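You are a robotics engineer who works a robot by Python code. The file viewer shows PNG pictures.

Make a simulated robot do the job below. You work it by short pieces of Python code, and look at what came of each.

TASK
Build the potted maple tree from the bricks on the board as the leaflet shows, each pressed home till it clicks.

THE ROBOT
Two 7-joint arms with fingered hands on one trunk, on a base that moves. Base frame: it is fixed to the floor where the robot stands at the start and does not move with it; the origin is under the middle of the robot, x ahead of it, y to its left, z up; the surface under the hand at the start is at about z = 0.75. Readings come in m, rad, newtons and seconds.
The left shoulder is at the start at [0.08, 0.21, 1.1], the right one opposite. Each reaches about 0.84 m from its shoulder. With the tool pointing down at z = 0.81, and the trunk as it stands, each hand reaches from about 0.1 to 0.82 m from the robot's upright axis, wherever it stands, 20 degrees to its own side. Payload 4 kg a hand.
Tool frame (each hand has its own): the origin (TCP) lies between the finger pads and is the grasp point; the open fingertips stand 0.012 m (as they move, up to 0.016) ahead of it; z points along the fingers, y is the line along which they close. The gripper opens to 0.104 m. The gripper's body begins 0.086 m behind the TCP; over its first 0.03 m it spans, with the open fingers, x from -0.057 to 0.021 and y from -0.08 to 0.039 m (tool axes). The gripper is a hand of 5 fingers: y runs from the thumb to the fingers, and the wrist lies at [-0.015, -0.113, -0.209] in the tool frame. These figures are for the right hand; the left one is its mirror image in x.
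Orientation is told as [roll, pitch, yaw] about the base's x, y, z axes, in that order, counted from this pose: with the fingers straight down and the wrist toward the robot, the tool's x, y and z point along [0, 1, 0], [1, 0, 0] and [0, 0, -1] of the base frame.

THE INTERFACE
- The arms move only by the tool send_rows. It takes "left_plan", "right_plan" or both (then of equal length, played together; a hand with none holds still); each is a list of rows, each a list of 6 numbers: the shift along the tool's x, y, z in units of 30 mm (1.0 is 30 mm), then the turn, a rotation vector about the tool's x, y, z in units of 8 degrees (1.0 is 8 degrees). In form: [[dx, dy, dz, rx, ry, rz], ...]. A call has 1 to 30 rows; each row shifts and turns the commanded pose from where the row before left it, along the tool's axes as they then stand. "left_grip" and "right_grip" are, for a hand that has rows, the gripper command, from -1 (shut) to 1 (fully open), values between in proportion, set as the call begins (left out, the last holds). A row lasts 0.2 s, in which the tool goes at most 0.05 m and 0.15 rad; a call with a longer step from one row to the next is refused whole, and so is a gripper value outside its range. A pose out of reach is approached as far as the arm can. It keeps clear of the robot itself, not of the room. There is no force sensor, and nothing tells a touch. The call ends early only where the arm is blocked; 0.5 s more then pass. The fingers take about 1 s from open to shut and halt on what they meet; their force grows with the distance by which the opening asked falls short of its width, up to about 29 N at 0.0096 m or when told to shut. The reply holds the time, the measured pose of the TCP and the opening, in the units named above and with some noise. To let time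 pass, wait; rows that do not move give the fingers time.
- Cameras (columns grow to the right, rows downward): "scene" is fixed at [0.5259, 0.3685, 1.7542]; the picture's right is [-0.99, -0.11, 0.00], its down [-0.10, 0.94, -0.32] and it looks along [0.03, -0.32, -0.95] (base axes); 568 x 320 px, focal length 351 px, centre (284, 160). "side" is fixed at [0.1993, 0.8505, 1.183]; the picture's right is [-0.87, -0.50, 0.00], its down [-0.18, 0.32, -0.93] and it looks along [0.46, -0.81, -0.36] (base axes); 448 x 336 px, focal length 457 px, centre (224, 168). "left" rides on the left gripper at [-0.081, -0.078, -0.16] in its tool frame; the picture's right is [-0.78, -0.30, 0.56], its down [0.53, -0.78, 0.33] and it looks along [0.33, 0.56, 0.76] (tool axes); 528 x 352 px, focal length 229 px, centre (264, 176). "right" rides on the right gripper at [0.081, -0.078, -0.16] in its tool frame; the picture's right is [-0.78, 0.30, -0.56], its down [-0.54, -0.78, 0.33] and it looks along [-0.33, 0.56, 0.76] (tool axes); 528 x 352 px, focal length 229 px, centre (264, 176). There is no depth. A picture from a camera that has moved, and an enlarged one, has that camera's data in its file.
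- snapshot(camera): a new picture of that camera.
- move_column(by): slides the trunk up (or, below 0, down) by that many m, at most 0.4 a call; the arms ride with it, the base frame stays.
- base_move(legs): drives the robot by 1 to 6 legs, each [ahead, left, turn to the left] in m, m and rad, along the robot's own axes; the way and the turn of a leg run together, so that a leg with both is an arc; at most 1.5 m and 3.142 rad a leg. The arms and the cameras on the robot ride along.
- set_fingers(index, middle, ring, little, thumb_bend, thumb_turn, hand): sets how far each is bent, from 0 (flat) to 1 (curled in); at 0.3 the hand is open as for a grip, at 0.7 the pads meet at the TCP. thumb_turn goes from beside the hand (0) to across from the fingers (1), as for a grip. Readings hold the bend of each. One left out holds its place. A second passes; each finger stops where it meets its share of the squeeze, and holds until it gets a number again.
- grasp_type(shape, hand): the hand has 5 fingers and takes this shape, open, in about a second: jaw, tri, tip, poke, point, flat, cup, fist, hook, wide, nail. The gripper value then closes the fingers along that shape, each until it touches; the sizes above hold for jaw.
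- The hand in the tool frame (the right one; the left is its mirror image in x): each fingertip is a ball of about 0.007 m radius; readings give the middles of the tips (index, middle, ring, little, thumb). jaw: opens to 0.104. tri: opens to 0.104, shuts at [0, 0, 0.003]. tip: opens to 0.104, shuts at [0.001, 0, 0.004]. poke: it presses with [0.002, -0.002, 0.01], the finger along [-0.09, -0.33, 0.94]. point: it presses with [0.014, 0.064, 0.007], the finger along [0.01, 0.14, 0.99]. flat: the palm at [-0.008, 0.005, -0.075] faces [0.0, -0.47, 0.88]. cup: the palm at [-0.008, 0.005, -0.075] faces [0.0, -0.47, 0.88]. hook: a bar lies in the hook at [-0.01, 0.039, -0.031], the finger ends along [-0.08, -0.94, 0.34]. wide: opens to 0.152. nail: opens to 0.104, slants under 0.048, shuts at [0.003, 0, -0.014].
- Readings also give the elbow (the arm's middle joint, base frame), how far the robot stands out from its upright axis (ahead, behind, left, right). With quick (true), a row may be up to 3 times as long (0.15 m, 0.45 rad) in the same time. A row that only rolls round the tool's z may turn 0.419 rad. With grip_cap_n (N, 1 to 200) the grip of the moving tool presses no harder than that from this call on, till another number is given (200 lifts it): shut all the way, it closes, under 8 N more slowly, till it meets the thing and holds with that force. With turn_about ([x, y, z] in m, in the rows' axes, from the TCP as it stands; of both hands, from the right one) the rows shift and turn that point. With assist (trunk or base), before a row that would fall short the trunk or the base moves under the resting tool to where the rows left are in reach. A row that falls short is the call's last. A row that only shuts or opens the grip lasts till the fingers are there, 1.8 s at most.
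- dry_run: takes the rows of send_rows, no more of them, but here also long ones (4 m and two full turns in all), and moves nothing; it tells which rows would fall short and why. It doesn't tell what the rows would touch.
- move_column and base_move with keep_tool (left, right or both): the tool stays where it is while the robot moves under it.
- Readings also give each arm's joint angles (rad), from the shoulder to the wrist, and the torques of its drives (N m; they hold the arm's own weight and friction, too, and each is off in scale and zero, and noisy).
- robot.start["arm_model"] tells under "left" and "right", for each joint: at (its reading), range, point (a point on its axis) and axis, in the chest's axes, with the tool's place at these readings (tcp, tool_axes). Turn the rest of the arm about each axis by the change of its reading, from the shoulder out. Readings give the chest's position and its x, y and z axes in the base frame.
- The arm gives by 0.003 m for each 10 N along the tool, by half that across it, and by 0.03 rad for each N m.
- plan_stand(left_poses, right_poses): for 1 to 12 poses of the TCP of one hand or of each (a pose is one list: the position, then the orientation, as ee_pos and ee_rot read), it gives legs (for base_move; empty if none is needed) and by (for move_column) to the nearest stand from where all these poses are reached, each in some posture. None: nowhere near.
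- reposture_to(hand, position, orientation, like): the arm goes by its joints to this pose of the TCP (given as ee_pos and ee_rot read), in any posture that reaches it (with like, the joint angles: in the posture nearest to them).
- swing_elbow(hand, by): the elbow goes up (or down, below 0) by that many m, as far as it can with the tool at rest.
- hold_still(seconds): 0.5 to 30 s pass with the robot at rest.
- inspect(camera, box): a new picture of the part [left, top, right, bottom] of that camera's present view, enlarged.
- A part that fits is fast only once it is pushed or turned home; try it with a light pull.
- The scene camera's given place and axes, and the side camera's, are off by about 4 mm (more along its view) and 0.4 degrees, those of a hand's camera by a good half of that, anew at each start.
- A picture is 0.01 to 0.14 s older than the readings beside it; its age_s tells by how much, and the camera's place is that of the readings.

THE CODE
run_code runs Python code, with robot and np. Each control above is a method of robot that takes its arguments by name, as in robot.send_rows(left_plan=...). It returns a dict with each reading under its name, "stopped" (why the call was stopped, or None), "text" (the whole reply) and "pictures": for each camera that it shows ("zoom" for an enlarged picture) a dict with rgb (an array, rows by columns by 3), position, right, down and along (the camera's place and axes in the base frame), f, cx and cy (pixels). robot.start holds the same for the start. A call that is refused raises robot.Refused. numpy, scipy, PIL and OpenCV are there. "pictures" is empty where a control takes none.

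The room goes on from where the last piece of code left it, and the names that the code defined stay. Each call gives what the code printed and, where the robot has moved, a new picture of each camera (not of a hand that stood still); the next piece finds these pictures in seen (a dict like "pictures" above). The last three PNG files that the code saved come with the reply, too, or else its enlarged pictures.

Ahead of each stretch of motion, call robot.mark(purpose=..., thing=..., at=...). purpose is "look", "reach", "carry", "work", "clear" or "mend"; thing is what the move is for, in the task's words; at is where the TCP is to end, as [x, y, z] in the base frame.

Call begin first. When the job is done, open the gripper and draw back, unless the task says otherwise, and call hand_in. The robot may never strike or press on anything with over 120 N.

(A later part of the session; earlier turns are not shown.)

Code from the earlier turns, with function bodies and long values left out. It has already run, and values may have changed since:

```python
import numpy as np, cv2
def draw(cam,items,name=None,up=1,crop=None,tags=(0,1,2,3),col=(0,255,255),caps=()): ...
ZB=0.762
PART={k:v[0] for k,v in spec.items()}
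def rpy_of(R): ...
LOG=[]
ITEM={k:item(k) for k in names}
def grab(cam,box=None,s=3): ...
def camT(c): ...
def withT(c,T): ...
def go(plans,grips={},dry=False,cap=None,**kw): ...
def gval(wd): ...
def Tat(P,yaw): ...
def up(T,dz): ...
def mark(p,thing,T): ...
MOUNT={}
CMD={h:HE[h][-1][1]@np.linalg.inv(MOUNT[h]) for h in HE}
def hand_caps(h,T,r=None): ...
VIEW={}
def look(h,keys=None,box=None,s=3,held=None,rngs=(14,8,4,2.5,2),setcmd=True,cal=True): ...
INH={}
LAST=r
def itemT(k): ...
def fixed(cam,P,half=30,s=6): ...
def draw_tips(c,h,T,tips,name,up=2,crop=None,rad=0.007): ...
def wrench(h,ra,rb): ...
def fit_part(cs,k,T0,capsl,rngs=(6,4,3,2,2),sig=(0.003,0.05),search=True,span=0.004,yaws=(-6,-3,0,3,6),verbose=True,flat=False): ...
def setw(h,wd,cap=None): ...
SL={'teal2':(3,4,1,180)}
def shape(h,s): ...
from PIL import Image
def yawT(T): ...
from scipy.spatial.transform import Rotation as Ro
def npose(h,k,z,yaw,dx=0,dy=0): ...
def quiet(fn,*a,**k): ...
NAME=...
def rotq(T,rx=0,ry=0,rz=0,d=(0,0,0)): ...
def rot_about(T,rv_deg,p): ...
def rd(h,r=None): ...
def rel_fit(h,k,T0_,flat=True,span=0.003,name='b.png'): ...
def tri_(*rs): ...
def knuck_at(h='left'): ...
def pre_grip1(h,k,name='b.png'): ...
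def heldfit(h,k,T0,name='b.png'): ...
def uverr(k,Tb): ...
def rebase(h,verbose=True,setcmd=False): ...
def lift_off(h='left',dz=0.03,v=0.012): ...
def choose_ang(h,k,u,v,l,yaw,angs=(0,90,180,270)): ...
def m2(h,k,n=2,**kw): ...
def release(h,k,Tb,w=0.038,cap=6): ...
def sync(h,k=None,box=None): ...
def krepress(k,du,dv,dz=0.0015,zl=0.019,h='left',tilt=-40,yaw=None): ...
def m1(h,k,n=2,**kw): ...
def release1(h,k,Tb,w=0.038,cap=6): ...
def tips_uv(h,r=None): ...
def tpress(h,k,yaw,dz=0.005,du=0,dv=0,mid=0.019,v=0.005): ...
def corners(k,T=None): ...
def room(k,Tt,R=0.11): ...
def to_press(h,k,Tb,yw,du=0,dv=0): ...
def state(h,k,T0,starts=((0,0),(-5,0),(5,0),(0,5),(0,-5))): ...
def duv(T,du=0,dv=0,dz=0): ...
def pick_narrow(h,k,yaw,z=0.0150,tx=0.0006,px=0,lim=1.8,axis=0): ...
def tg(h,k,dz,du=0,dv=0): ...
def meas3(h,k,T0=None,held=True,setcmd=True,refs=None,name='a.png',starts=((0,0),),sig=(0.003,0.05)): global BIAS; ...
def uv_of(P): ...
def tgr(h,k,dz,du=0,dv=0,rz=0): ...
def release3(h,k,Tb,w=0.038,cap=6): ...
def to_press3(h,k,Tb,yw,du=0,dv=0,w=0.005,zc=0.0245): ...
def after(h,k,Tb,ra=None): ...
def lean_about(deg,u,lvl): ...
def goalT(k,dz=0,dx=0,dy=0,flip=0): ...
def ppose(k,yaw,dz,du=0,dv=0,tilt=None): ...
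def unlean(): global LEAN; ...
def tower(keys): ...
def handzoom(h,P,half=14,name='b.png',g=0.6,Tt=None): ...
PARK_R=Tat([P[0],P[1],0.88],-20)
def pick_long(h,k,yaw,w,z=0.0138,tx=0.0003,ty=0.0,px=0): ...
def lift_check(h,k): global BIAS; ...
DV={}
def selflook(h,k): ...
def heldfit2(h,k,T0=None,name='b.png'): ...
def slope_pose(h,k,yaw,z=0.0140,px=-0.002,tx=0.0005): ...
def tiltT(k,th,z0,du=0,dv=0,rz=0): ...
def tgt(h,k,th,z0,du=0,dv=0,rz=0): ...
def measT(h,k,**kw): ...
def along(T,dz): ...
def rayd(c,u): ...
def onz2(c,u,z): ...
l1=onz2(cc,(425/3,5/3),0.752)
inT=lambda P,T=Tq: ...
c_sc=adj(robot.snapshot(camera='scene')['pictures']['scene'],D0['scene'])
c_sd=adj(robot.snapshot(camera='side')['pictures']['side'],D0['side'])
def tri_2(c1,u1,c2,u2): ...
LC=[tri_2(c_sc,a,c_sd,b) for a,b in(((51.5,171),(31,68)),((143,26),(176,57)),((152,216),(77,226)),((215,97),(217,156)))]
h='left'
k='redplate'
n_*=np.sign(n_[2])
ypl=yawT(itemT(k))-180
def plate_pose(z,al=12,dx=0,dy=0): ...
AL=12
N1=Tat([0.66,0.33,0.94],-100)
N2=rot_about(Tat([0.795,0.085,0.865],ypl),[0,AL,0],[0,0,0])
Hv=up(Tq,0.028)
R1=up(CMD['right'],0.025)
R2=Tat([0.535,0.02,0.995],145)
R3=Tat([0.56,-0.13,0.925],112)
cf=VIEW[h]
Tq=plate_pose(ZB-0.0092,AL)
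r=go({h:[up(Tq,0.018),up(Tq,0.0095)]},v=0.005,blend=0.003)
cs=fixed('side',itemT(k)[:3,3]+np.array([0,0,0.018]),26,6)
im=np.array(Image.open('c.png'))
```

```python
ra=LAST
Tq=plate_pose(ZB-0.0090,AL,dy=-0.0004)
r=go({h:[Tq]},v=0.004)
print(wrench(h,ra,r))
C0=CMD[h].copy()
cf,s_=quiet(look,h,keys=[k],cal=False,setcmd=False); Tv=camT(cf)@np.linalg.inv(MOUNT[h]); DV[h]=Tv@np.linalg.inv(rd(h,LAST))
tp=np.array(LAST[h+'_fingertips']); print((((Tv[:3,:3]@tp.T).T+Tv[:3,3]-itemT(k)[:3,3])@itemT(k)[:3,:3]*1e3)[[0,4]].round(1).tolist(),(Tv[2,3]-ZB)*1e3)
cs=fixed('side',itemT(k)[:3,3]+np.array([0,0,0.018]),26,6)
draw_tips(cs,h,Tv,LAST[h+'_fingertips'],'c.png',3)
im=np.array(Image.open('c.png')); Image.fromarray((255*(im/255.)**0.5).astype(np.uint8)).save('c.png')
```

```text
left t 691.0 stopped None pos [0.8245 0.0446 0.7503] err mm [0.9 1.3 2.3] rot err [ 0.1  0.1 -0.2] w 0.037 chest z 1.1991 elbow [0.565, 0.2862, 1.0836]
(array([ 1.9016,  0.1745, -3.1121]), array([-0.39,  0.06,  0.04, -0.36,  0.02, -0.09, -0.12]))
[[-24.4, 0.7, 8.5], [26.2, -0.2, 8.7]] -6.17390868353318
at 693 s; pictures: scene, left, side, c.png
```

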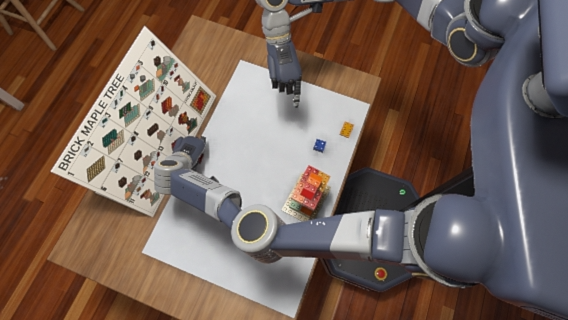

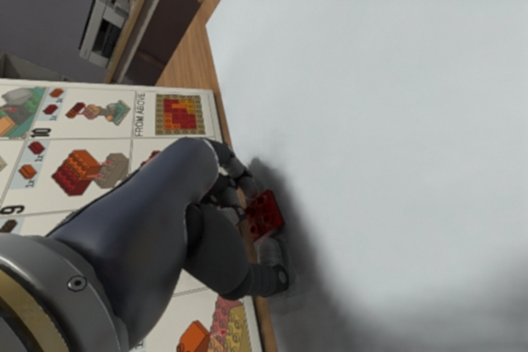

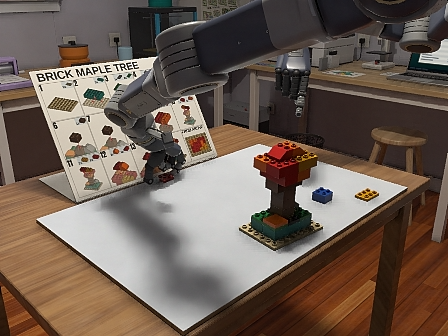

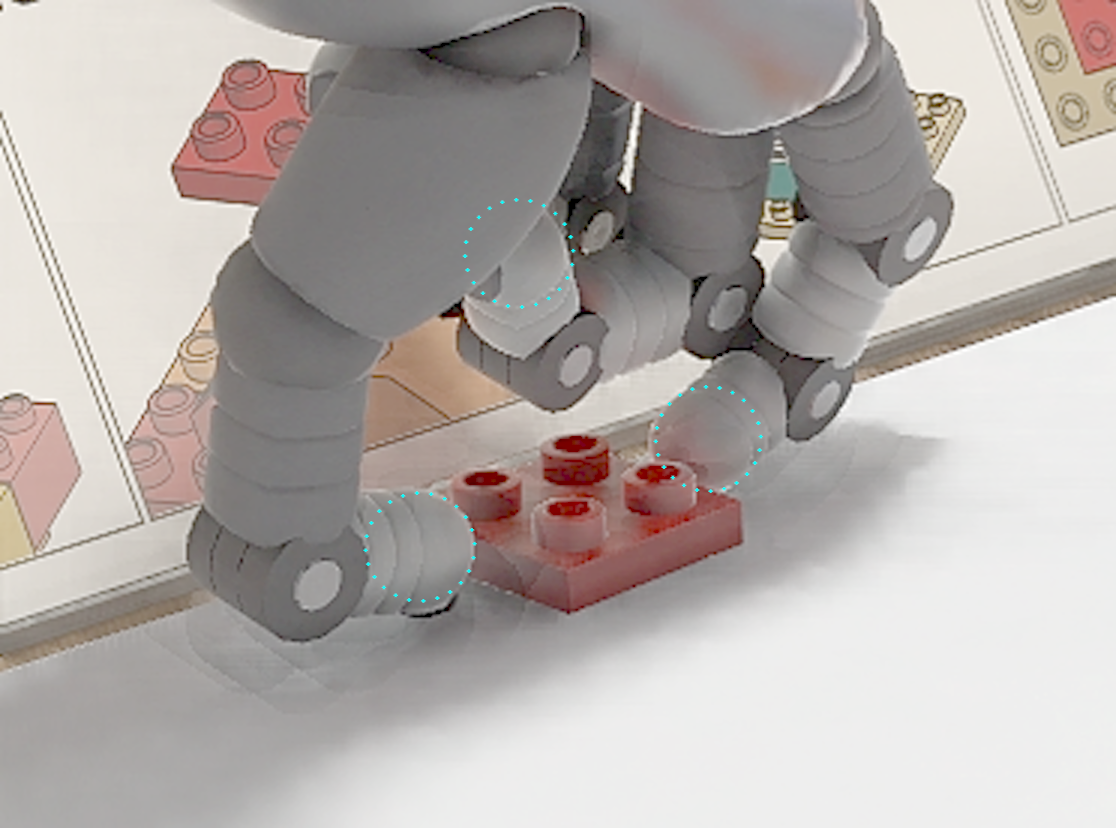

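```python
T0=itemT(k).copy()
r=setw(h,0.0264,3)
print(r['left_gripper_width'])
def plate_state(h,k,T0,tls=(0,-7,7,-14,14),ax=1,name='b.png',side=True):
    Tt=DV[h]@rd(h,LAST); ITEM.pop(k,None)
    cL=withT(grab(h,[205,150,335,280] if h=='left' else [193,150,323,280],6),Tt@MOUNT[h]); caps=hand_caps(h,Tt)
    cs=fixed('side',T0[:3,3]+np.array([0,0,0.012]),24,6)
    best=None
    for tl in tls:
        Ts=rotq(T0,0,tl) if ax==1 else rotq(T0,tl,0)
        Ts=up(Ts,abs(tl)*0.00028)
        T_,s3=quiet(fit_part,[cL,cs] if side else [cL],k,Ts,[caps,caps] if side else [caps],span=0.002,yaws=(0,),sig=(0.004,0.15))
        sc=float(s3.split('score')[1].split()[0]); med=float(s3.split('med')[1].split()[0])
        if best is None or sc-8*med>best[0]: best=(sc-8*med,T_,s3)
    Tb=best[1]; print(best[2].strip()[:50])
    INH[h]=np.linalg.inv(Tt)@Tb
    tp=np.array(LAST[h+'_fingertips']); W_=(Tt[:3,:3]@tp.T).T+Tt[:3,3]
    print('in hand',(INH[h][:3,3]*1e3).round(1),'tips',((W_-Tb[:3,3])@Tb[:3,:3]*1e3)[[0,4]].round(1).tolist(),'corner z',((corners(k,Tb)[:,2]-ZB)*1e3).round(1),'yaw',round(yawT(Tb),1))
    a=draw(cL,[(PART[k],Tb[:3,:3],Tb[:3,3])],up=1,caps=caps); b=draw(cs,[(PART[k],Tb[:3,:3],Tb[:3,3])],up=3,caps=caps)
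    Hh=max(a.shape[0],b.shape[0]);pad=lambda im:np.pad(im,((0,Hh-im.shape[0]),(0,0),(0,0)))
    Image.fromarray((255*(np.hstack([pad(a),pad(b)])/255.)**0.55).astype(np.uint8)).save(name)
    return Tb
Tb=plate_state(h,k,T0)
```

```text
left t 696.9 stopped None pos [0.8241 0.0447 0.7502] err mm [0.5 1.4 2.2] rot err [ 0.2  0.2 -0.4] w 0.0308 chest z 1.1991 elbow [0.565, 0.2862, 1.0836]
[[-0.0014, 0.0223, -0.0151], [0.0091, -0.0028, -0.0529], [-0.0011, -0.0222, -0.016]] [0.71, 0.97, 0.98, 1.0, 0.5, 1.0] [1.2, 14.87, -0.09, -0.61, 0.01, 0.11, 0.05]
0.0308
part redplate n 164 med 0.34 score 20.6 vs guess m
in hand [-2.7  0.6 -6.8] tips [[-21.8, 0.3, 8.1], [22.6, 0.6, 9.7]] corner z [-0.3 -0.5 -0.2  0. ] yaw 78.7
at 698 s; pictures: scene, left, side, b.png
```

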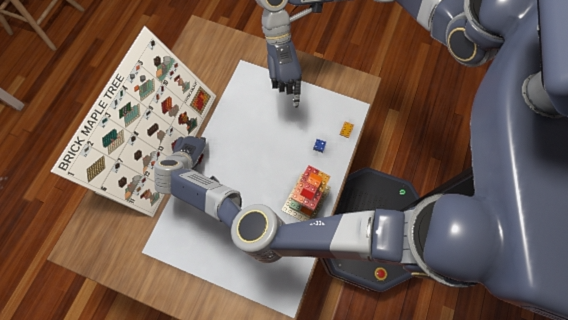

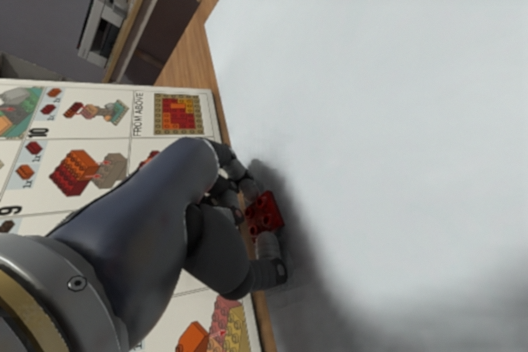

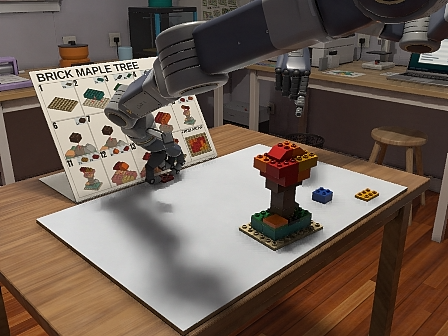

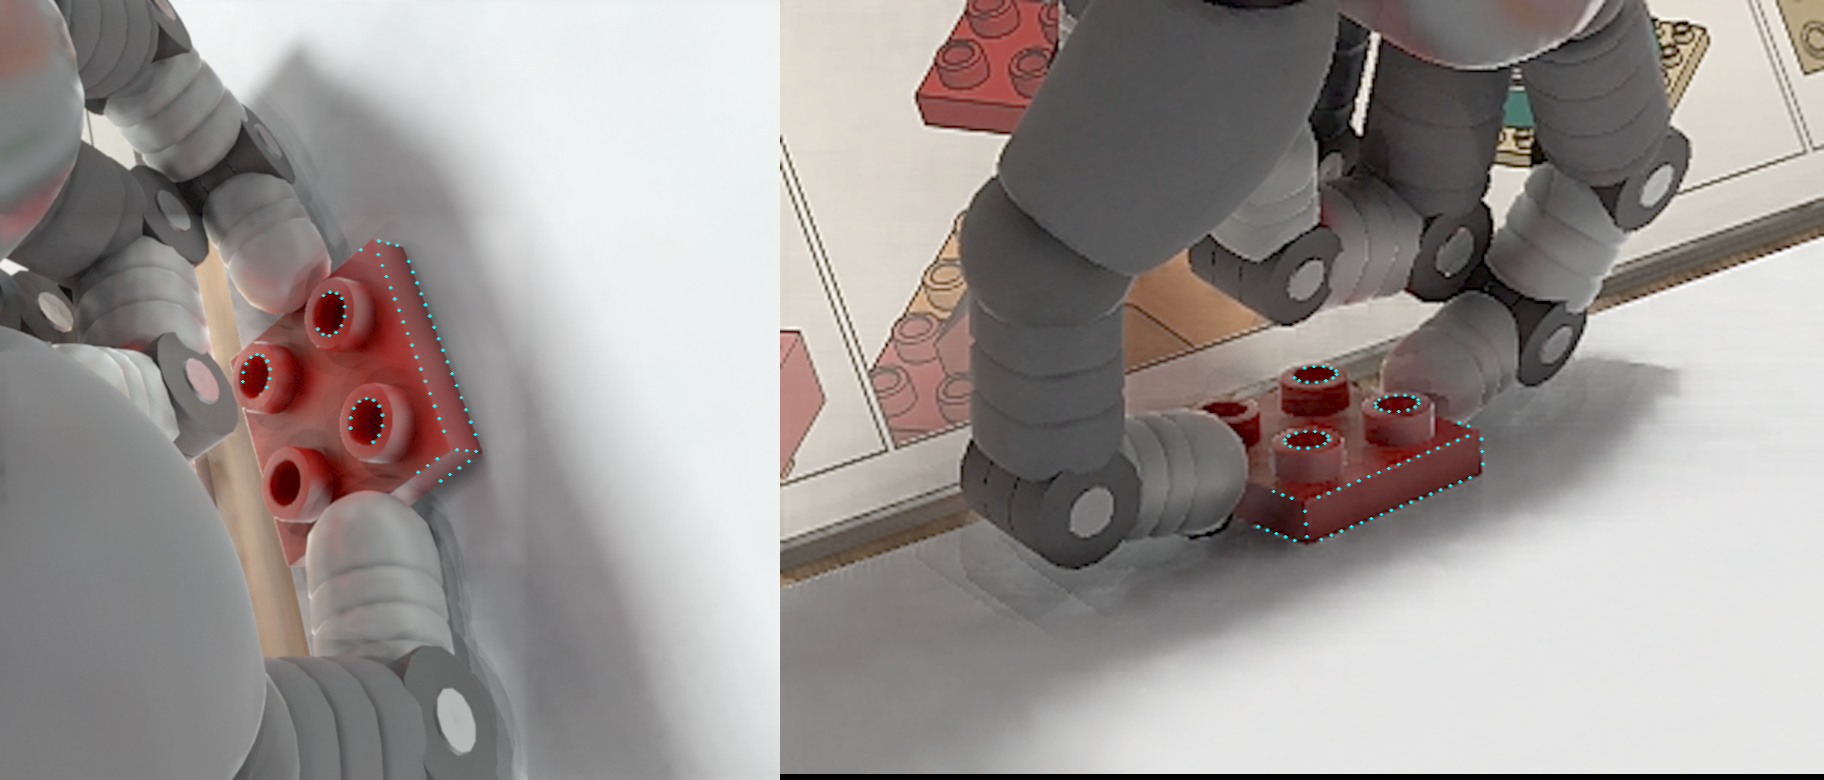

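```python
for i in range(3):
    r=robot.hold_still(seconds=0.7);LOG.append(r);LAST=r
    print(r['clock'],r['left_gripper_width'],r['left_fingertips'][0],r['left_fingertips'][4])
    if r['left_gripper_width']<0.0277: break
Tb=plate_state(h,k,Tb)
```

```text
700.6 0.0301 [-0.0014, 0.0223, -0.0151] [-0.0006, -0.0215, -0.0166]
701.4 0.0297 [-0.0014, 0.0223, -0.0151] [-0.0013, -0.0204, -0.015]
702.1 0.0297 [-0.0014, 0.0223, -0.0151] [-0.0013, -0.0204, -0.015]
part redplate n 154 med 0.32 score 20.5 vs guess m
in hand [-2.8  0.6 -6.7] tips [[-21.8, 0.2, 8.2], [20.9, 0.6, 8.7]] corner z [-0.4 -0.6 -0.2  0. ] yaw 78.6
at 703 s; pictures: scene, side, b.png
```

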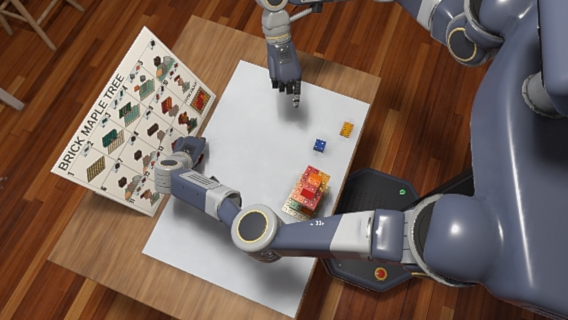

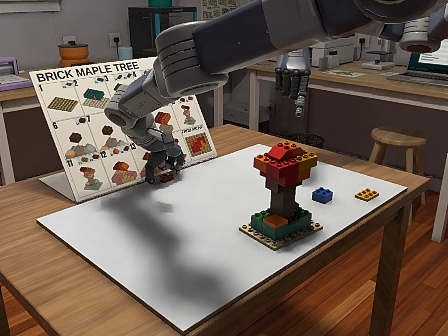

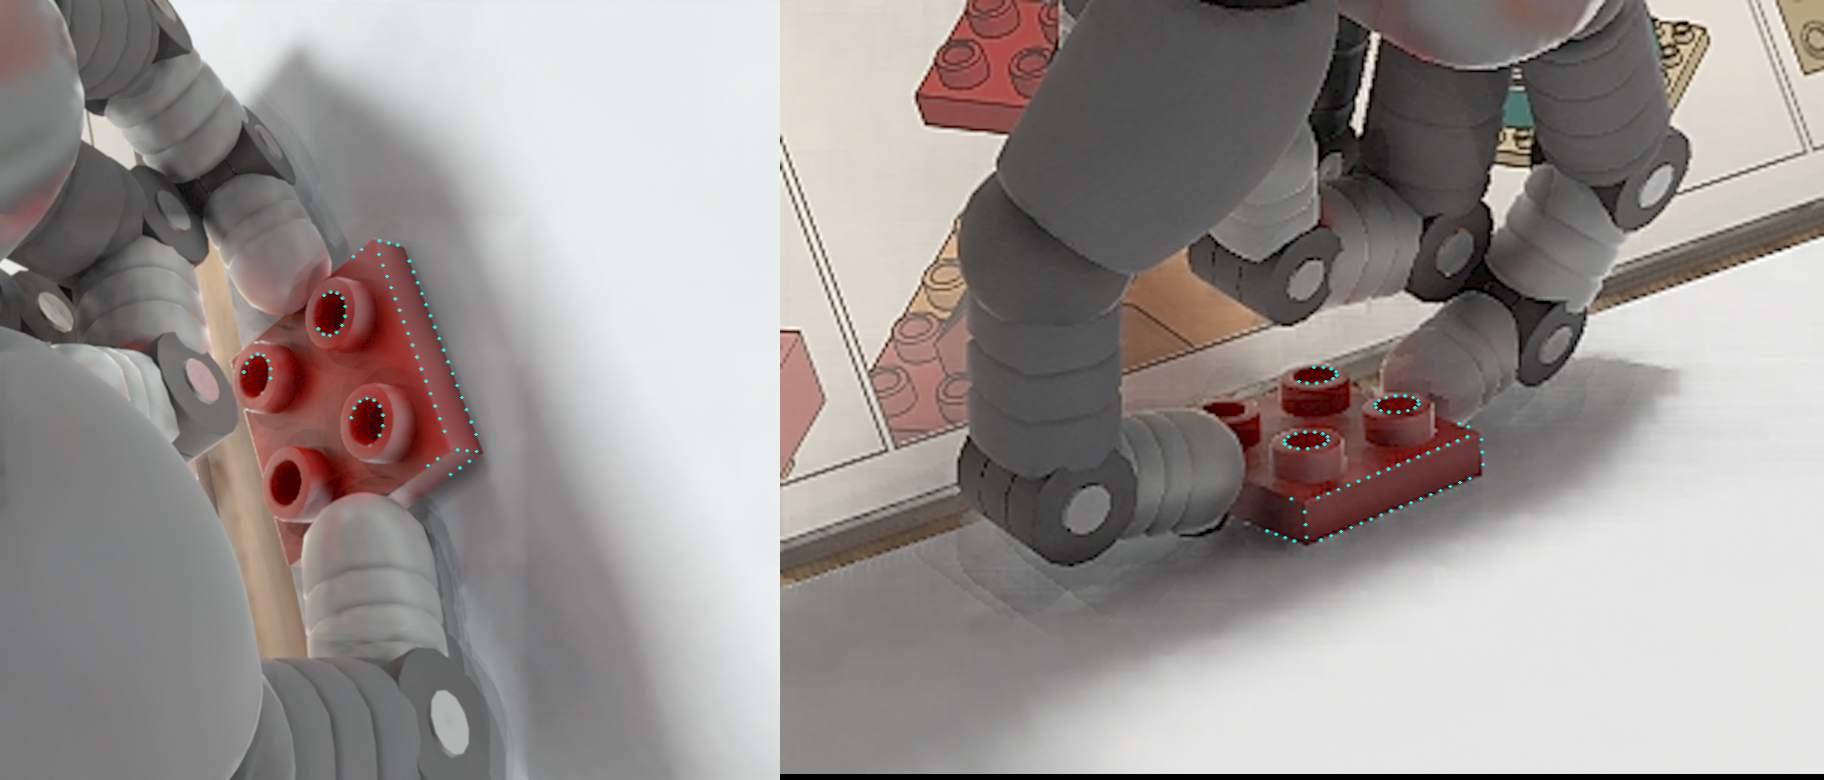

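```python
for i,r_ in enumerate(LOG):
    for hh in ('left','right'):
        if r_.get(hh+'_shape')=='nail' and r_[hh+'_gripper_width']<0.0385 and r_[hh+'_ee_pos'][2]<0.80:
            f=np.array(r_[hh+'_fingertips'])[[0,4]]*1e3
            print(i,r_['clock'],hh,'w',round(r_[hh+'_gripper_width']*1e3,1),'z',round((r_[hh+'_ee_pos'][2]-ZB)*1e3,1),'xy',np.round(r_[hh+'_ee_pos'][:2],3).tolist(),f[:,1:].round(1).tolist(),r_[hh+'_bend'][0],r_[hh+'_bend'][4])
```

```text
51 76.5 right w 24.5 z 15.0 xy [0.608, -0.197] [[19.9, -13.2], [-20.3, -14.9]] 0.71 0.5
52 77.8 right w 13.0 z 15.5 xy [0.608, -0.196] [[11.6, -14.7], [-14.0, -17.4]] 0.74 0.5
53 78.7 right w 0.1 z 30.8 xy [0.606, -0.195] [[5.6, -14.3], [-8.0, -14.3]] 0.76 0.5
63 94.8 right w 0.6 z 24.0 xy [0.483, 0.124] [[3.7, -14.7], [-10.7, -16.2]] 0.76 0.5
64 96.3 right w 0.0 z 22.5 xy [0.486, 0.124] [[3.0, -15.7], [-3.5, -16.5]] 0.77 1.0
65 97.8 right w 0.0 z 20.8 xy [0.484, 0.123] [[2.0, -15.0], [-3.0, -16.9]] 0.77 1.0
66 98.7 right w 0.0 z 33.3 xy [0.482, 0.122] [[-2.9, -16.4], [3.3, -19.0]] 0.79 1.0
82 121.3 right w 0.1 z 28.7 xy [0.48, 0.063] [[1.2, -14.7], [-3.8, -15.9]] 0.77 0.99
83 127.4 right w 0.1 z 29.3 xy [0.478, 0.065] [[1.4, -13.7], [-1.9, -18.2]] 0.77 1.0
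84 131.1 right w 0.1 z 41.2 xy [0.479, 0.065] [[-0.5, -14.1], [-1.7, -17.7]] 0.78 1.0
118 211.1 left w 23.3 z -1.9 xy [0.841, 0.212] [[13.2, -13.6], [-26.1, -14.7]] 0.73 0.45
119 212.3 left w 1.8 z 20.6 xy [0.842, 0.209] [[4.8, -12.5], [-12.6, -15.3]] 0.76 0.5
120 213.8 left w 0.1 z 40.3 xy [0.821, 0.205] [[4.0, -14.0], [-7.5, -14.5]] 0.76 0.5
123 217.6 left w 33.2 z -5.2 xy [0.832, 0.218] [[22.3, -15.0], [-23.9, -14.1]] 0.71 0.47
124 218.3 left w 25.2 z -5.5 xy [0.832, 0.218] [[18.4, -14.5], [-21.0, -16.1]] 0.72 0.5
125 219.8 left w 20.5 z 7.5 xy [0.83, 0.217] [[17.6, -14.2], [-18.1, -15.4]] 0.72 0.5
126 223.1 left w 20.6 z 2.6 xy [0.83, 0.217] [[17.3, -13.5], [-19.0, -15.9]] 0.72 0.5
128 225.6 left w 37.7 z 7.4 xy [0.826, 0.227] [[26.5, -13.7], [-27.1, -15.1]] 0.66 0.45
130 227.9 left w 34.5 z -5.0 xy [0.828, 0.227] [[23.1, -14.9], [-22.8, -15.8]] 0.7 0.48
131 228.8 left w 28.0 z -5.1 xy [0.826, 0.225] [[21.7, -14.8], [-19.7, -15.7]] 0.71 0.5
132 230.0 left w 27.2 z 5.9 xy [0.825, 0.227] [[20.1, -13.3], [-21.3, -14.7]] 0.71 0.5
134 237.2 left w 27.2 z 29.3 xy [0.487, 0.104] [[20.1, -13.3], [-21.3, -14.7]] 0.71 0.5
135 238.3 left w 27.3 z 27.7 xy [0.485, 0.102] [[20.1, -13.3], [-21.3, -14.7]] 0.71 0.5
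136 238.8 left w 27.3 z 27.2 xy [0.485, 0.102] [[20.1, -13.3], [-21.3, -14.7]] 0.71 0.5
149 264.4 right w 29.5 z -4.9 xy [0.694, -0.193] [[20.0, -15.5], [-21.7, -16.5]] 0.71 0.5
150 265.2 right w 28.4 z -5.3 xy [0.694, -0.193] [[20.0, -15.5], [-20.3, -16.1]] 0.71 0.5
151 267.4 right w 29.0 z 5.1 xy [0.693, -0.194] [[21.9, -14.1], [-21.8, -14.2]] 0.71 0.5
152 267.9 right w 36.6 z 5.2 xy [0.693, -0.194] [[25.0, -14.4], [-26.4, -14.8]] 0.67 0.46
153 269.3 right w 37.7 z -4.2 xy [0.693, -0.194] [[25.5, -14.1], [-26.4, -14.8]] 0.66 0.46
154 270.0 right w 31.3 z -3.9 xy [0.692, -0.193] [[20.6, -14.7], [-22.2, -15.7]] 0.71 0.5
155 271.3 right w 23.4 z 5.4 xy [0.691, -0.193] [[17.6, -14.2], [-19.8, -15.0]] 0.72 0.5
157 279.5 right w 23.5 z 32.2 xy [0.496, 0.143] [[17.6, -14.2], [-19.8, -15.0]] 0.72 0.5
158 280.6 right w 23.5 z 27.5 xy [0.496, 0.143] [[17.6, -14.2], [-19.8, -15.0]] 0.72 0.5
163 290.6 right w 37.4 z -5.7 xy [0.74, 0.064] [[26.1, -13.9], [-26.1, -15.1]] 0.66 0.46
164 290.9 right w 37.3 z -5.8 xy [0.74, 0.064] [[26.1, -13.9], [-26.1, -15.1]] 0.66 0.46
165 291.6 right w 32.5 z -4.8 xy [0.737, 0.064] [[21.5, -15.5], [-22.6, -16.3]] 0.71 0.5
166 292.9 right w 22.1 z 4.6 xy [0.736, 0.066] [[19.1, -14.5], [-19.5, -15.0]] 0.72 0.5
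167 296.2 right w 25.1 z 39.3 xy [0.48, 0.085] [[20.2, -12.8], [-20.2, -15.1]] 0.71 0.5
168 297.9 right w 25.1 z 34.1 xy [0.483, 0.083] [[20.2, -12.8], [-20.2, -15.1]] 0.71 0.5
169 298.9 right w 25.1 z 28.0 xy [0.483, 0.085] [[20.2, -12.8], [-20.2, -15.1]] 0.71 0.5
170 299.7 right w 33.6 z 28.1 xy [0.483, 0.085] [[24.4, -13.3], [-25.1, -14.9]] 0.68 0.49
171 302.3 right w 33.3 z 30.4 xy [0.706, -0.068] [[24.4, -13.3], [-25.1, -14.9]] 0.68 0.49
172 304.7 right w 33.3 z 30.6 xy [0.705, -0.068] [[24.4, -13.3], [-25.1, -14.9]] 0.68 0.49
173 306.2 right w 33.3 z 31.6 xy [0.705, -0.069] [[24.4, -13.3], [-25.1, -14.9]] 0.68 0.49
174 308.2 right w 33.3 z 31.6 xy [0.706, -0.068] [[24.4, -13.3], [-25.1, -14.9]] 0.68 0.49
175 309.7 right w 33.3 z 31.4 xy [0.705, -0.069] [[24.4, -13.3], [-25.1, -14.9]] 0.68 0.49
179 317.0 left w 37.0 z 15.1 xy [0.481, 0.364] [[25.5, -14.6], [-26.6, -15.6]] 0.67 0.45
182 320.0 left w 30.9 z -4.8 xy [0.481, 0.364] [[21.8, -13.8], [-23.6, -14.8]] 0.71 0.5
183 321.3 left w 25.9 z 7.3 xy [0.481, 0.364] [[19.3, -14.2], [-20.5, -14.7]] 0.71 0.5
194 340.9 left w 37.8 z 13.3 xy [0.501, 0.369] [[25.6, -14.2], [-26.2, -14.2]] 0.65 0.45
196 343.1 left w 34.7 z -4.5 xy [0.502, 0.368] [[24.8, -14.0], [-23.8, -14.7]] 0.69 0.49
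197 343.7 left w 33.7 z -5.1 xy [0.503, 0.369] [[23.1, -14.9], [-22.9, -16.5]] 0.7 0.5
198 344.9 left w 33.3 z -5.9 xy [0.502, 0.368] [[23.1, -14.9], [-22.4, -15.2]] 0.7 0.5
199 345.5 left w 30.5 z -5.8 xy [0.502, 0.368] [[21.3, -14.0], [-22.3, -14.6]] 0.71 0.5
200 346.5 left w 28.8 z -5.8 xy [0.502, 0.369] [[21.5, -15.1], [-20.6, -15.8]] 0.71 0.5
201 347.4 left w 28.3 z 4.5 xy [0.503, 0.368] [[20.7, -14.7], [-20.6, -15.8]] 0.71 0.5
202 348.0 left w 35.9 z 5.0 xy [0.503, 0.368] [[25.3, -14.3], [-24.8, -15.5]] 0.68 0.48
203 349.4 left w 35.9 z -4.9 xy [0.502, 0.366] [[25.3, -14.3], [-25.8, -14.8]] 0.68 0.48
204 350.1 left w 32.3 z -5.8 xy [0.502, 0.366] [[22.2, -15.6], [-22.4, -16.5]] 0.71 0.5
205 350.7 left w 29.7 z -6.0 xy [0.501, 0.367] [[21.3, -14.0], [-20.4, -16.2]] 0.71 0.5
206 351.3 left w 27.2 z -5.8 xy [0.501, 0.368] [[20.8, -15.4], [-19.6, -15.6]] 0.72 0.5
207 352.7 left w 25.9 z 4.4 xy [0.501, 0.367] [[19.8, -14.3], [-21.3, -14.0]] 0.71 0.5
208 354.2 left w 25.9 z 4.6 xy [0.501, 0.368] [[19.8, -14.3], [-21.3, -14.0]] 0.71 0.5
210 358.6 left w 25.9 z 38.5 xy [0.482, 0.152] [[19.8, -14.3], [-21.3, -14.0]] 0.71 0.5
211 359.7 left w 25.9 z 34.6 xy [0.482, 0.152] [[19.8, -14.3], [-21.3, -14.0]] 0.71 0.5
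212 360.2 left w 25.9 z 35.0 xy [0.482, 0.151] [[19.8, -14.3], [-21.3, -14.0]] 0.71 0.5
213 360.9 left w 33.8 z 34.6 xy [0.484, 0.15] [[24.0, -13.7], [-25.3, -14.5]] 0.68 0.49
392 678.5 left w 37.0 z 26.3 xy [0.823, 0.044] [[26.2, -14.4], [-25.6, -15.5]] 0.66 0.46
393 683.6 left w 37.0 z 7.0 xy [0.82, 0.046] [[26.2, -14.4], [-25.6, -15.5]] 0.66 0.46
394 691.0 left w 37.0 z -2.5 xy [0.822, 0.046] [[25.0, -15.5], [-25.6, -15.5]] 0.67 0.46
395 696.9 left w 30.8 z -2.6 xy [0.821, 0.046] [[22.3, -15.1], [-22.2, -16.0]] 0.71 0.5
396 700.6 left w 30.1 z -2.6 xy [0.821, 0.046] [[22.3, -15.1], [-21.5, -16.6]] 0.71 0.5
397 701.4 left w 29.7 z -2.6 xy [0.821, 0.046] [[22.3, -15.1], [-20.4, -15.0]] 0.71 0.5
398 702.1 left w 29.7 z -2.6 xy [0.821, 0.046] [[22.3, -15.1], [-20.4, -15.0]] 0.71 0.5
at 703 s; pictures: none, as the robot has not moved
```

```python
SL[k]=(4,3,26,0); BIAS=np.zeros(3)
mark('carry',NAME[k],Tat(goalT(k)[:3,3]-np.array([0,0,0.004]),-112))
r=go({h:[up(CMD[h],0.011)]},v=0.0014)
print(r['left_gripper_width'],r['left_fingertips'][0],r['left_fingertips'][4])
Tb=plate_state(h,k,up(Tb,0.005))
```

```text
left t 705.3 stopped None pos [0.8245 0.0462 0.7589] err mm [ 0.9  2.9 -0.1] rot err [ 0.1  0.  -0.3] w 0.028 chest z 1.1991 elbow [0.566, 0.2947, 1.0888]
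0.028 [-0.0023, 0.0211, -0.0143] [-0.0024, -0.0216, -0.0149]
part redplate n 144 med 0.46 score 14.2 vs guess m
in hand [-6.  -1.  -4.3] tips [[-21.8, -1.2, 11.2], [20.9, -1.8, 10.4]] corner z [5.6 6.2 5.1 4.5] yaw 80.4
at 706 s; pictures: scene, left, side, b.png
```

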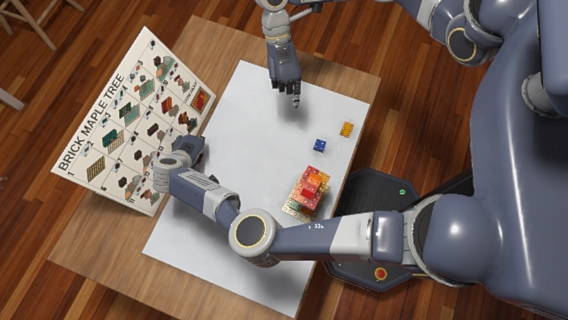

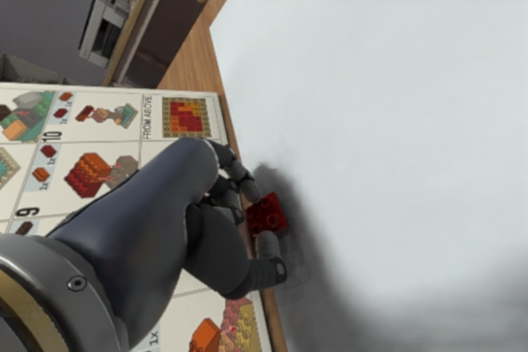

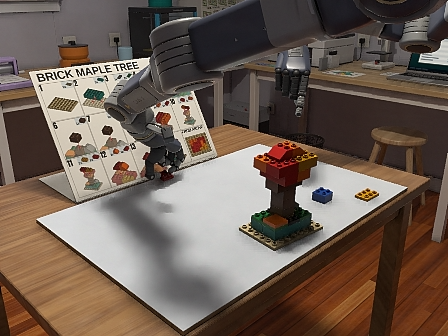

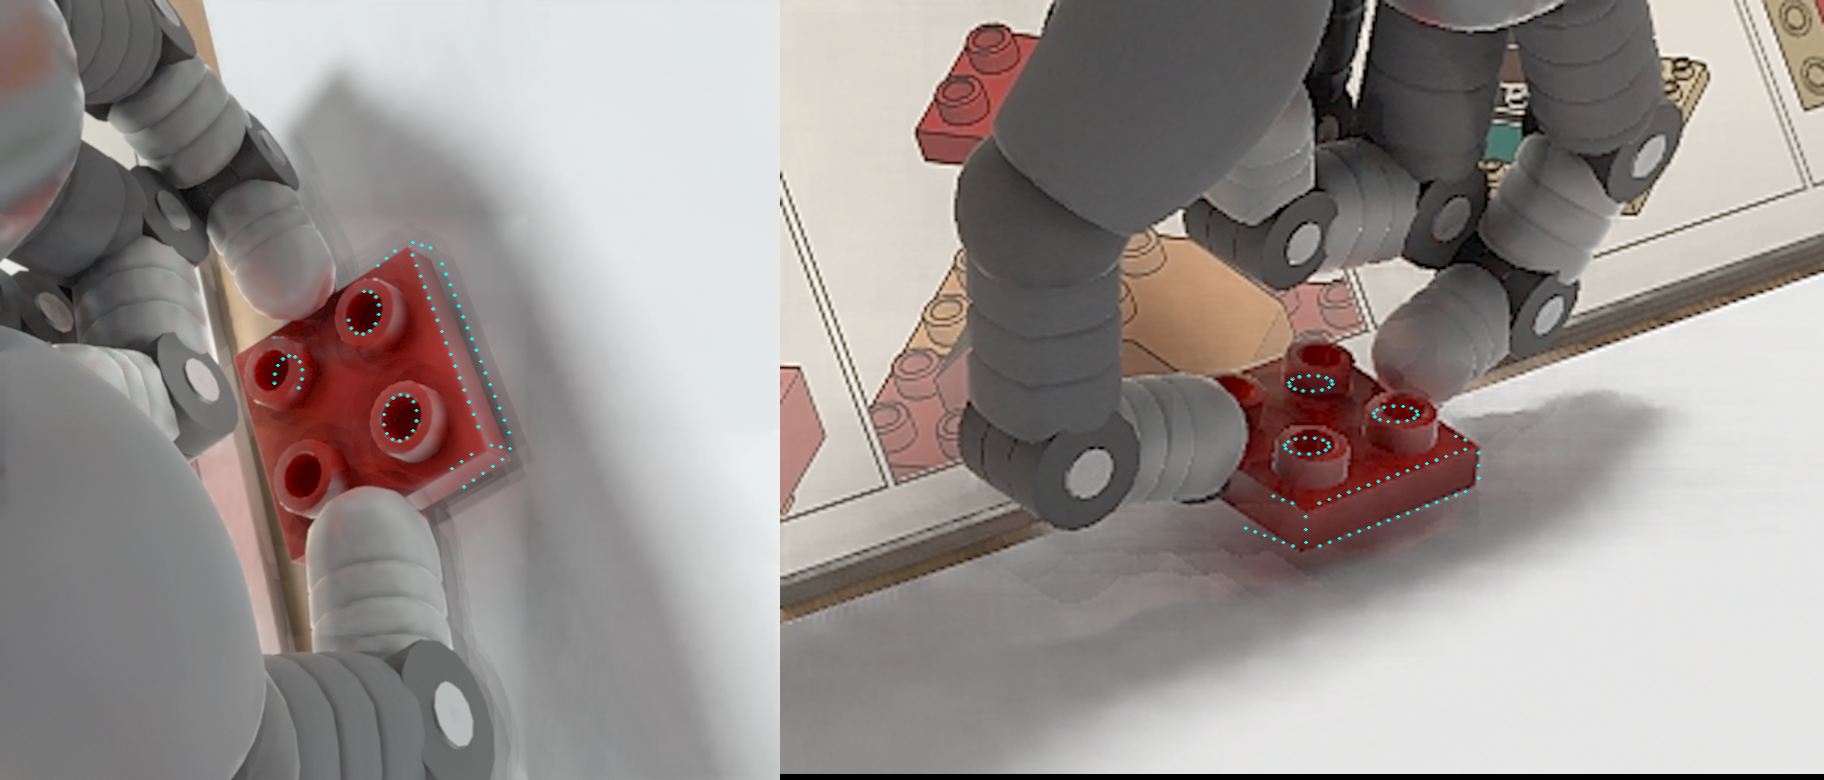

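```python
Tb=plate_state(h,k,up(T0,0.004),tls=(-8,-13,-18,-24,13),ax=0)
print(np.degrees(Ro.from_matrix(INH[h][:3,:3]).as_rotvec()),INH[h][:3,:3].round(3))
```

```text
part redplate n 163 med 0.34 score 17.9 vs guess m
in hand [-3.9 -1.1 -6.3] tips [[-22.0, -1.5, 8.5], [20.7, -1.8, 8.0]] corner z [ 4.5 11.8 11.   3.7] yaw 80.2
[-126.2862  127.5337    2.4697] [[-0.01  -1.    -0.013]
 [-1.     0.01   0.026]
 [-0.026  0.013 -1.   ]]
at 709 s; pictures: b.png
```

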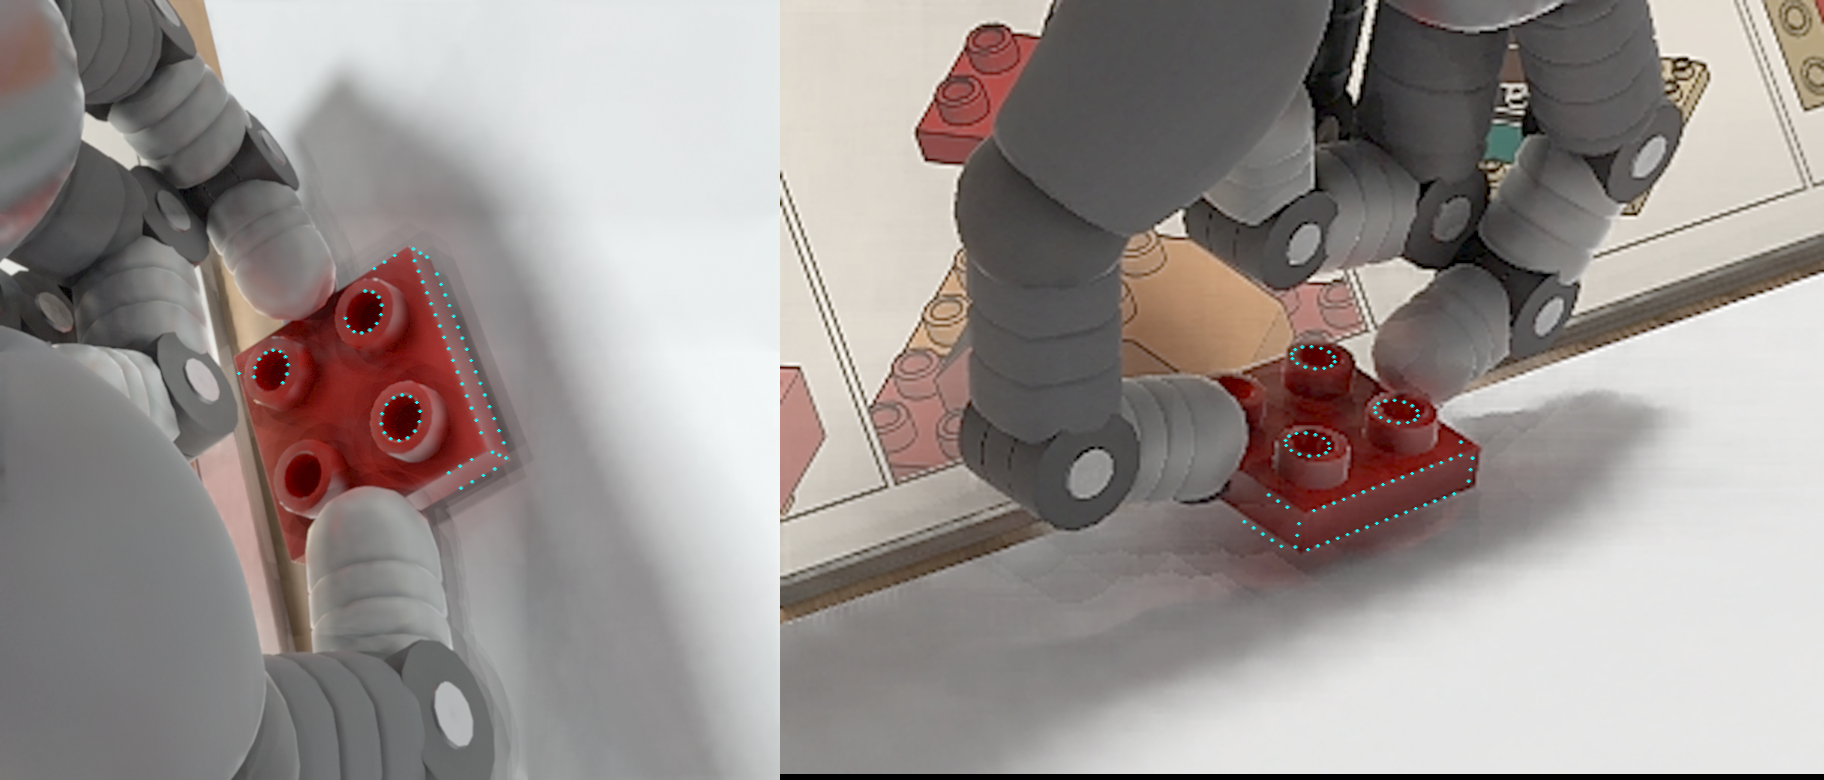

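```python
def gz(): 
    p=robot.inspect(camera='left',box=[238,182,304,248]); return p['pictures']['zoom']['rgb'],p.get('clock'),p.get('left_gripper_width')
a0,t0_,w0=gz()
r=robot.hold_still(seconds=2.5);LOG.append(r);LAST=r
a1,t1_,w1=gz()
print(a0.shape,t0_,t1_,w0,w1,r['left_gripper_width'],r['left_fingertips'][0],r['left_fingertips'][4])
g0=cv2.cvtColor(a0,cv2.COLOR_RGB2GRAY).astype(np.float32);g1=cv2.cvtColor(a1,cv2.COLOR_RGB2GRAY).astype(np.float32)
m=(a0[...,0].astype(int)-a0[...,1]>15)
fl=cv2.calcOpticalFlowFarneback(cv2.normalize(g0**0.5,None,0,255,cv2.NORM_MINMAX),cv2.normalize(g1**0.5,None,0,255,cv2.NORM_MINMAX),None,0.5,3,31,5,7,1.5,0)
print('flow on plate px',np.median(fl[m],0),np.percentile(np.linalg.norm(fl[m],axis=1),[50,90]))
Image.fromarray((255*(np.hstack([a0,a1])/255.)**0.5).astype(np.uint8)).resize((a0.shape[1]*4,a0.shape[0]*2)).save('c.png')
Tb=plate_state(h,k,Tb,tls=(0,),ax=0)
```

```text
(352, 528, 3) None None None None 0.0276 [-0.0023, 0.0211, -0.0143] [0.0003, -0.0207, -0.0145]
flow on plate px [-0.515   1.9236] [2.3302 6.1118]
part redplate n 180 med 0.28 score 20.6 vs guess m
in hand [-2.8 -0.4 -3.9] tips [[-21.7, -0.9, 10.0], [20.2, -3.2, 11.0]] corner z [ 2.7 10.2 10.7  3.2] yaw 78.6
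at 716 s; pictures: scene, side, b.png
```

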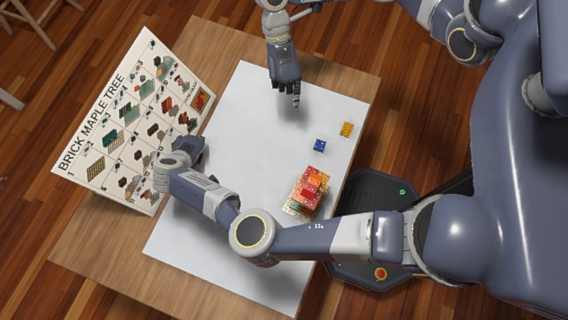

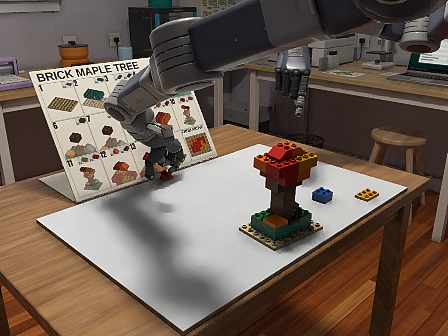

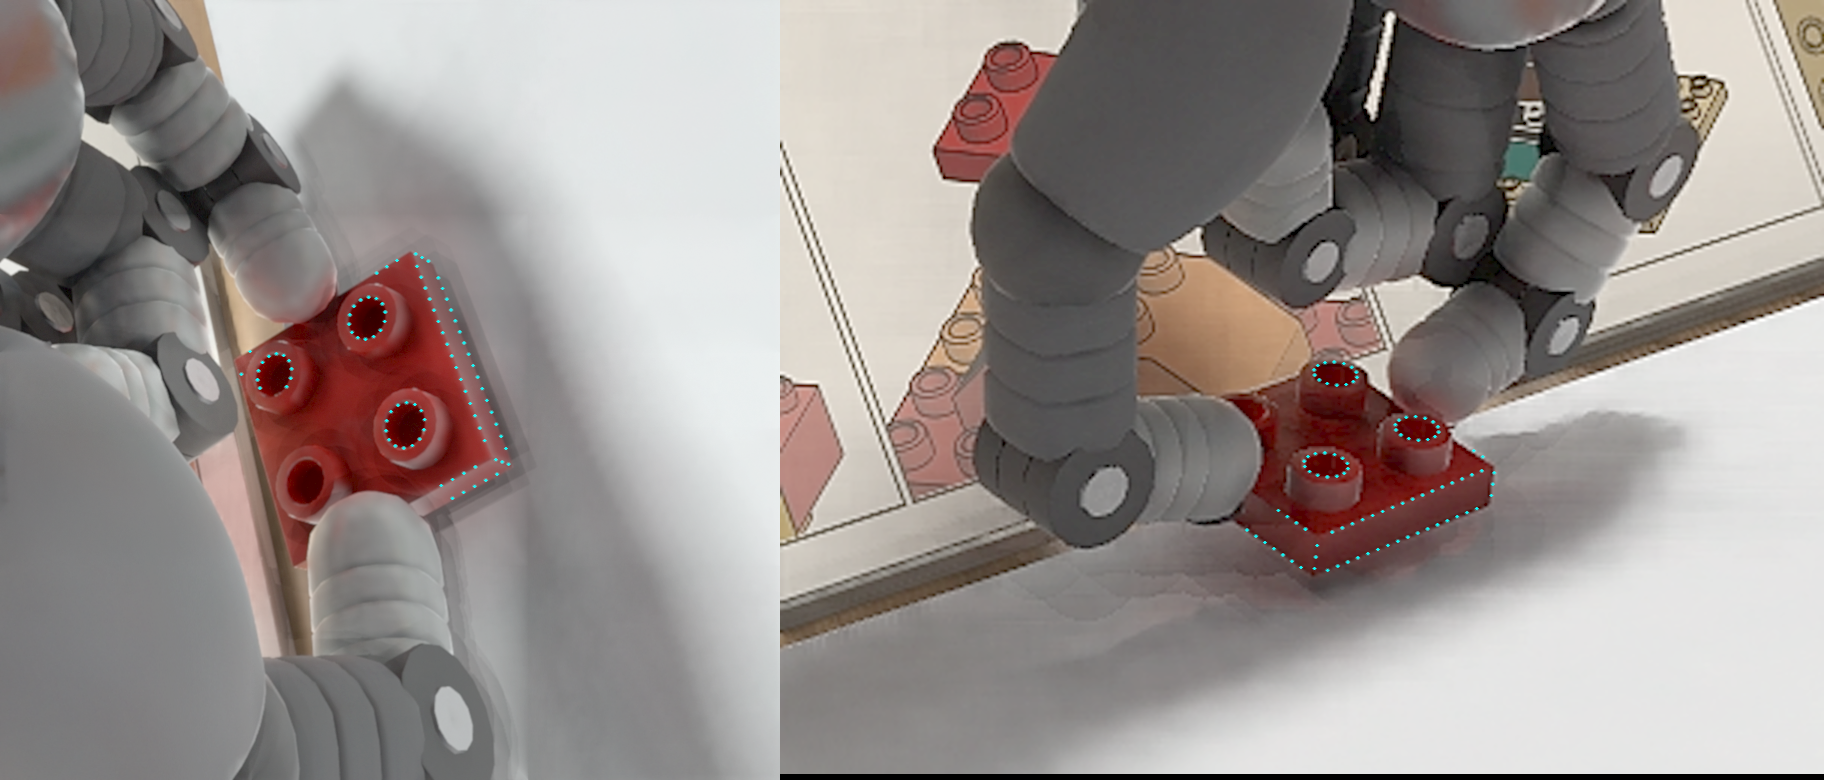

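```python
CMD[h]=CMD[h]
choose_ang(h,k,4,3,26,-112)
BIAS=np.zeros(3)
W4=tg(h,k,0.045)
print(W4[:3,3],np.degrees(rpy_of(W4[:3,:3])).round(1))
W0=up(CMD[h],0.02); W1=CMD[h].copy(); W1[:3,3]=[0.795,0.052,0.85]
W2=W4.copy();W2[:3,3]=[0.69,0.10,0.97];W3=W4.copy();W3[:3,3]=[0.56,0.125,0.985]
r=go({h:[W0,W1,W2,W3,W4]},dry=True,v=0.02,w=0.08)
mark('carry',NAME[k],tg(h,k,0.003))
r=go({h:[W0,W1,W2,W3,W4]},v=0.02,w=0.08)
print(r['left_gripper_width'])
RF=['red23b','yellow23','orange23','oslope','rslope']
Tb,d=measT(h,k,refs=RF,sig=(0.004,0.1))
```

```text
ang 180 tool yaw -111.7
[0.4845 0.1326 0.9637] [  -1.1    1.1 -111.7]
26 rows; every row is in reach
left fingertips at the last pose, as now bent (base frame): [[0.472, 0.118, 0.98], [0.492, 0.135, 1.02], [0.508, 0.131, 1.027], [0.519, 0.128, 1.032], [0.488, 0.157, 0.982]]
left t 724.1 stopped None pos [0.4862 0.1364 0.9632] err mm [ 1.8  3.8 -0.5] rot err [ 0.2 -0.1 -0.3] w 0.0273 chest z 1.1979 elbow [0.4736, 0.516, 1.249]
0.0273
base n 1732 med 0.45 score 12.6 moved mm [-0.02 -0.    0.  ] deg [ 0.   -0.    0.01]
locate n 1873 med 0.6 score 17.1 shift mm [ 6.1 -3.4  0. ] poor {'base': 0.81, 'yplate': 0.77, 'teal2': 1.08, 
part redplate n 153 med 0.42 score 17.0 vs gu
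   ref red23b [-0.08  0.26 -0.73] part red23b n 249 med 0.34 score 12.5 vs
   ref yellow23 [ 0.03  0.   -0.27] part yellow23 n 194 med 0.33 score 13.8 
   ref orange23 [0.05 0.38 0.16] part orange23 n 192 med 0.35 score 17.4 
   ref oslope [ 0.21 -0.57  0.78] part oslope n 161 med 0.41 score 15.5 vs
   ref rslope [-0.22 -0.23  0.59] part rslope n 242 med 0.34 score 12.6 vs
 => uvz err [-0.04  4.23 43.14] rot u,v,z [ 2.05  1.42 -0.5 ] in hand [-2.1 -0.1 -3.5]
 bottom corners vs nominal [('LF', [-0.18, 4.37, 42.96]), ('LB', [0.11, 4.35, 44.11]), ('RB', [0.1, 4.09, 43.31]), ('RF', [-0.19, 4.11, 42.17])]
 tips [[5.35, 3.27, 219.89], [2.7, 3.31, 221.84]]
at 728 s; pictures: scene, left, side
```

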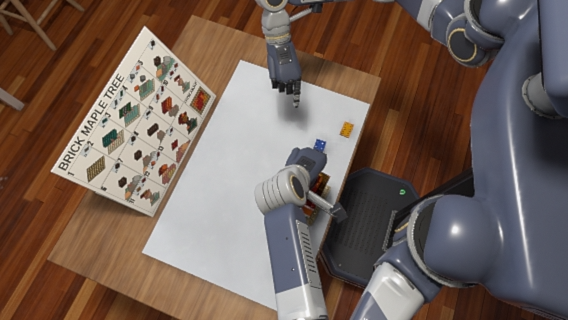

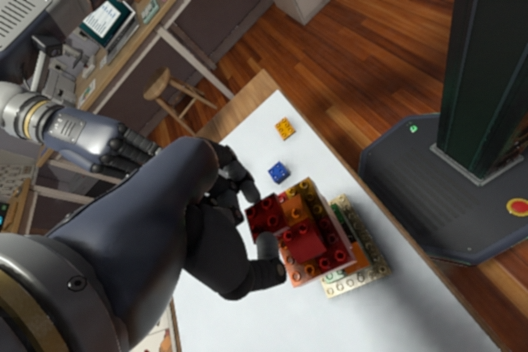

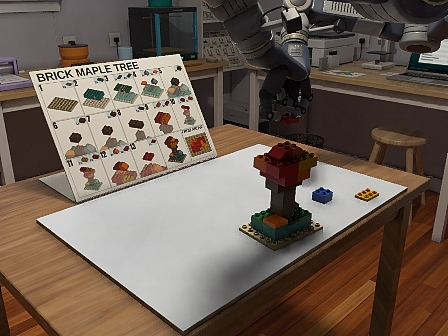

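```python
r=go({h:[tg(h,k,0.018),tg(h,k,0.0085)]},v=0.007,blend=0.003)
Tb,d=measT(h,k,refs=RF,sig=(0.004,0.1))
im=Image.open('a.png'); im.save('b.png')
```

```text
left t 732.1 stopped None pos [0.4814 0.1363 0.9289] err mm [-2.2  3.3  1.2] rot err [-0.6 -0.3  0.7] w 0.0273 chest z 1.1994 elbow [0.4814, 0.5173, 1.2251]
base n 1689 med 0.46 score 12.2 moved mm [ 0.02 -0.01 -0.  ] deg [ 0.   -0.    0.01]
locate n 1670 med 0.52 score 16.4 shift mm [-0.  -2.4 -0. ] poor {'yplate': 0.79, 'teal2': 1.09, 'teal1': 0.88
part redplate n 176 med 0.38 score 18.6 vs gu
   ref red23b [-0.02 -0.07 -0.9 ] part red23b n 215 med 0.39 score 8.7 vs 
   ref yellow23 [ 0.33  0.17 -0.49] part yellow23 n 159 med 0.38 score 10.1 
   ref orange23 [-0.12 -2.87  0.41] part orange23 n 156 med 0.3 score 14.6 v
   ref oslope [ 0.14 -0.14  0.83] part oslope n 72 med 0.53 score 10.5 vs 
   ref rslope [-0.03 -0.34  0.32] part rslope n 118 med 0.57 score 8.0 vs 
 => uvz err [-0.49 -5.45  9.81] rot u,v,z [-0.68 -0.76  0.39] in hand [-3.  -0.9 -4.8]
 bottom corners vs nominal [('LF', [-0.38, -5.56, 9.79]), ('LB', [-0.6, -5.56, 9.41]), ('RB', [-0.6, -5.34, 9.83]), ('RF', [-0.39, -5.34, 10.21])]
 tips [[5.34, 2.74, 185.94], [2.69, 2.74, 186.67]]
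at 736 s; pictures: scene, left, side
```

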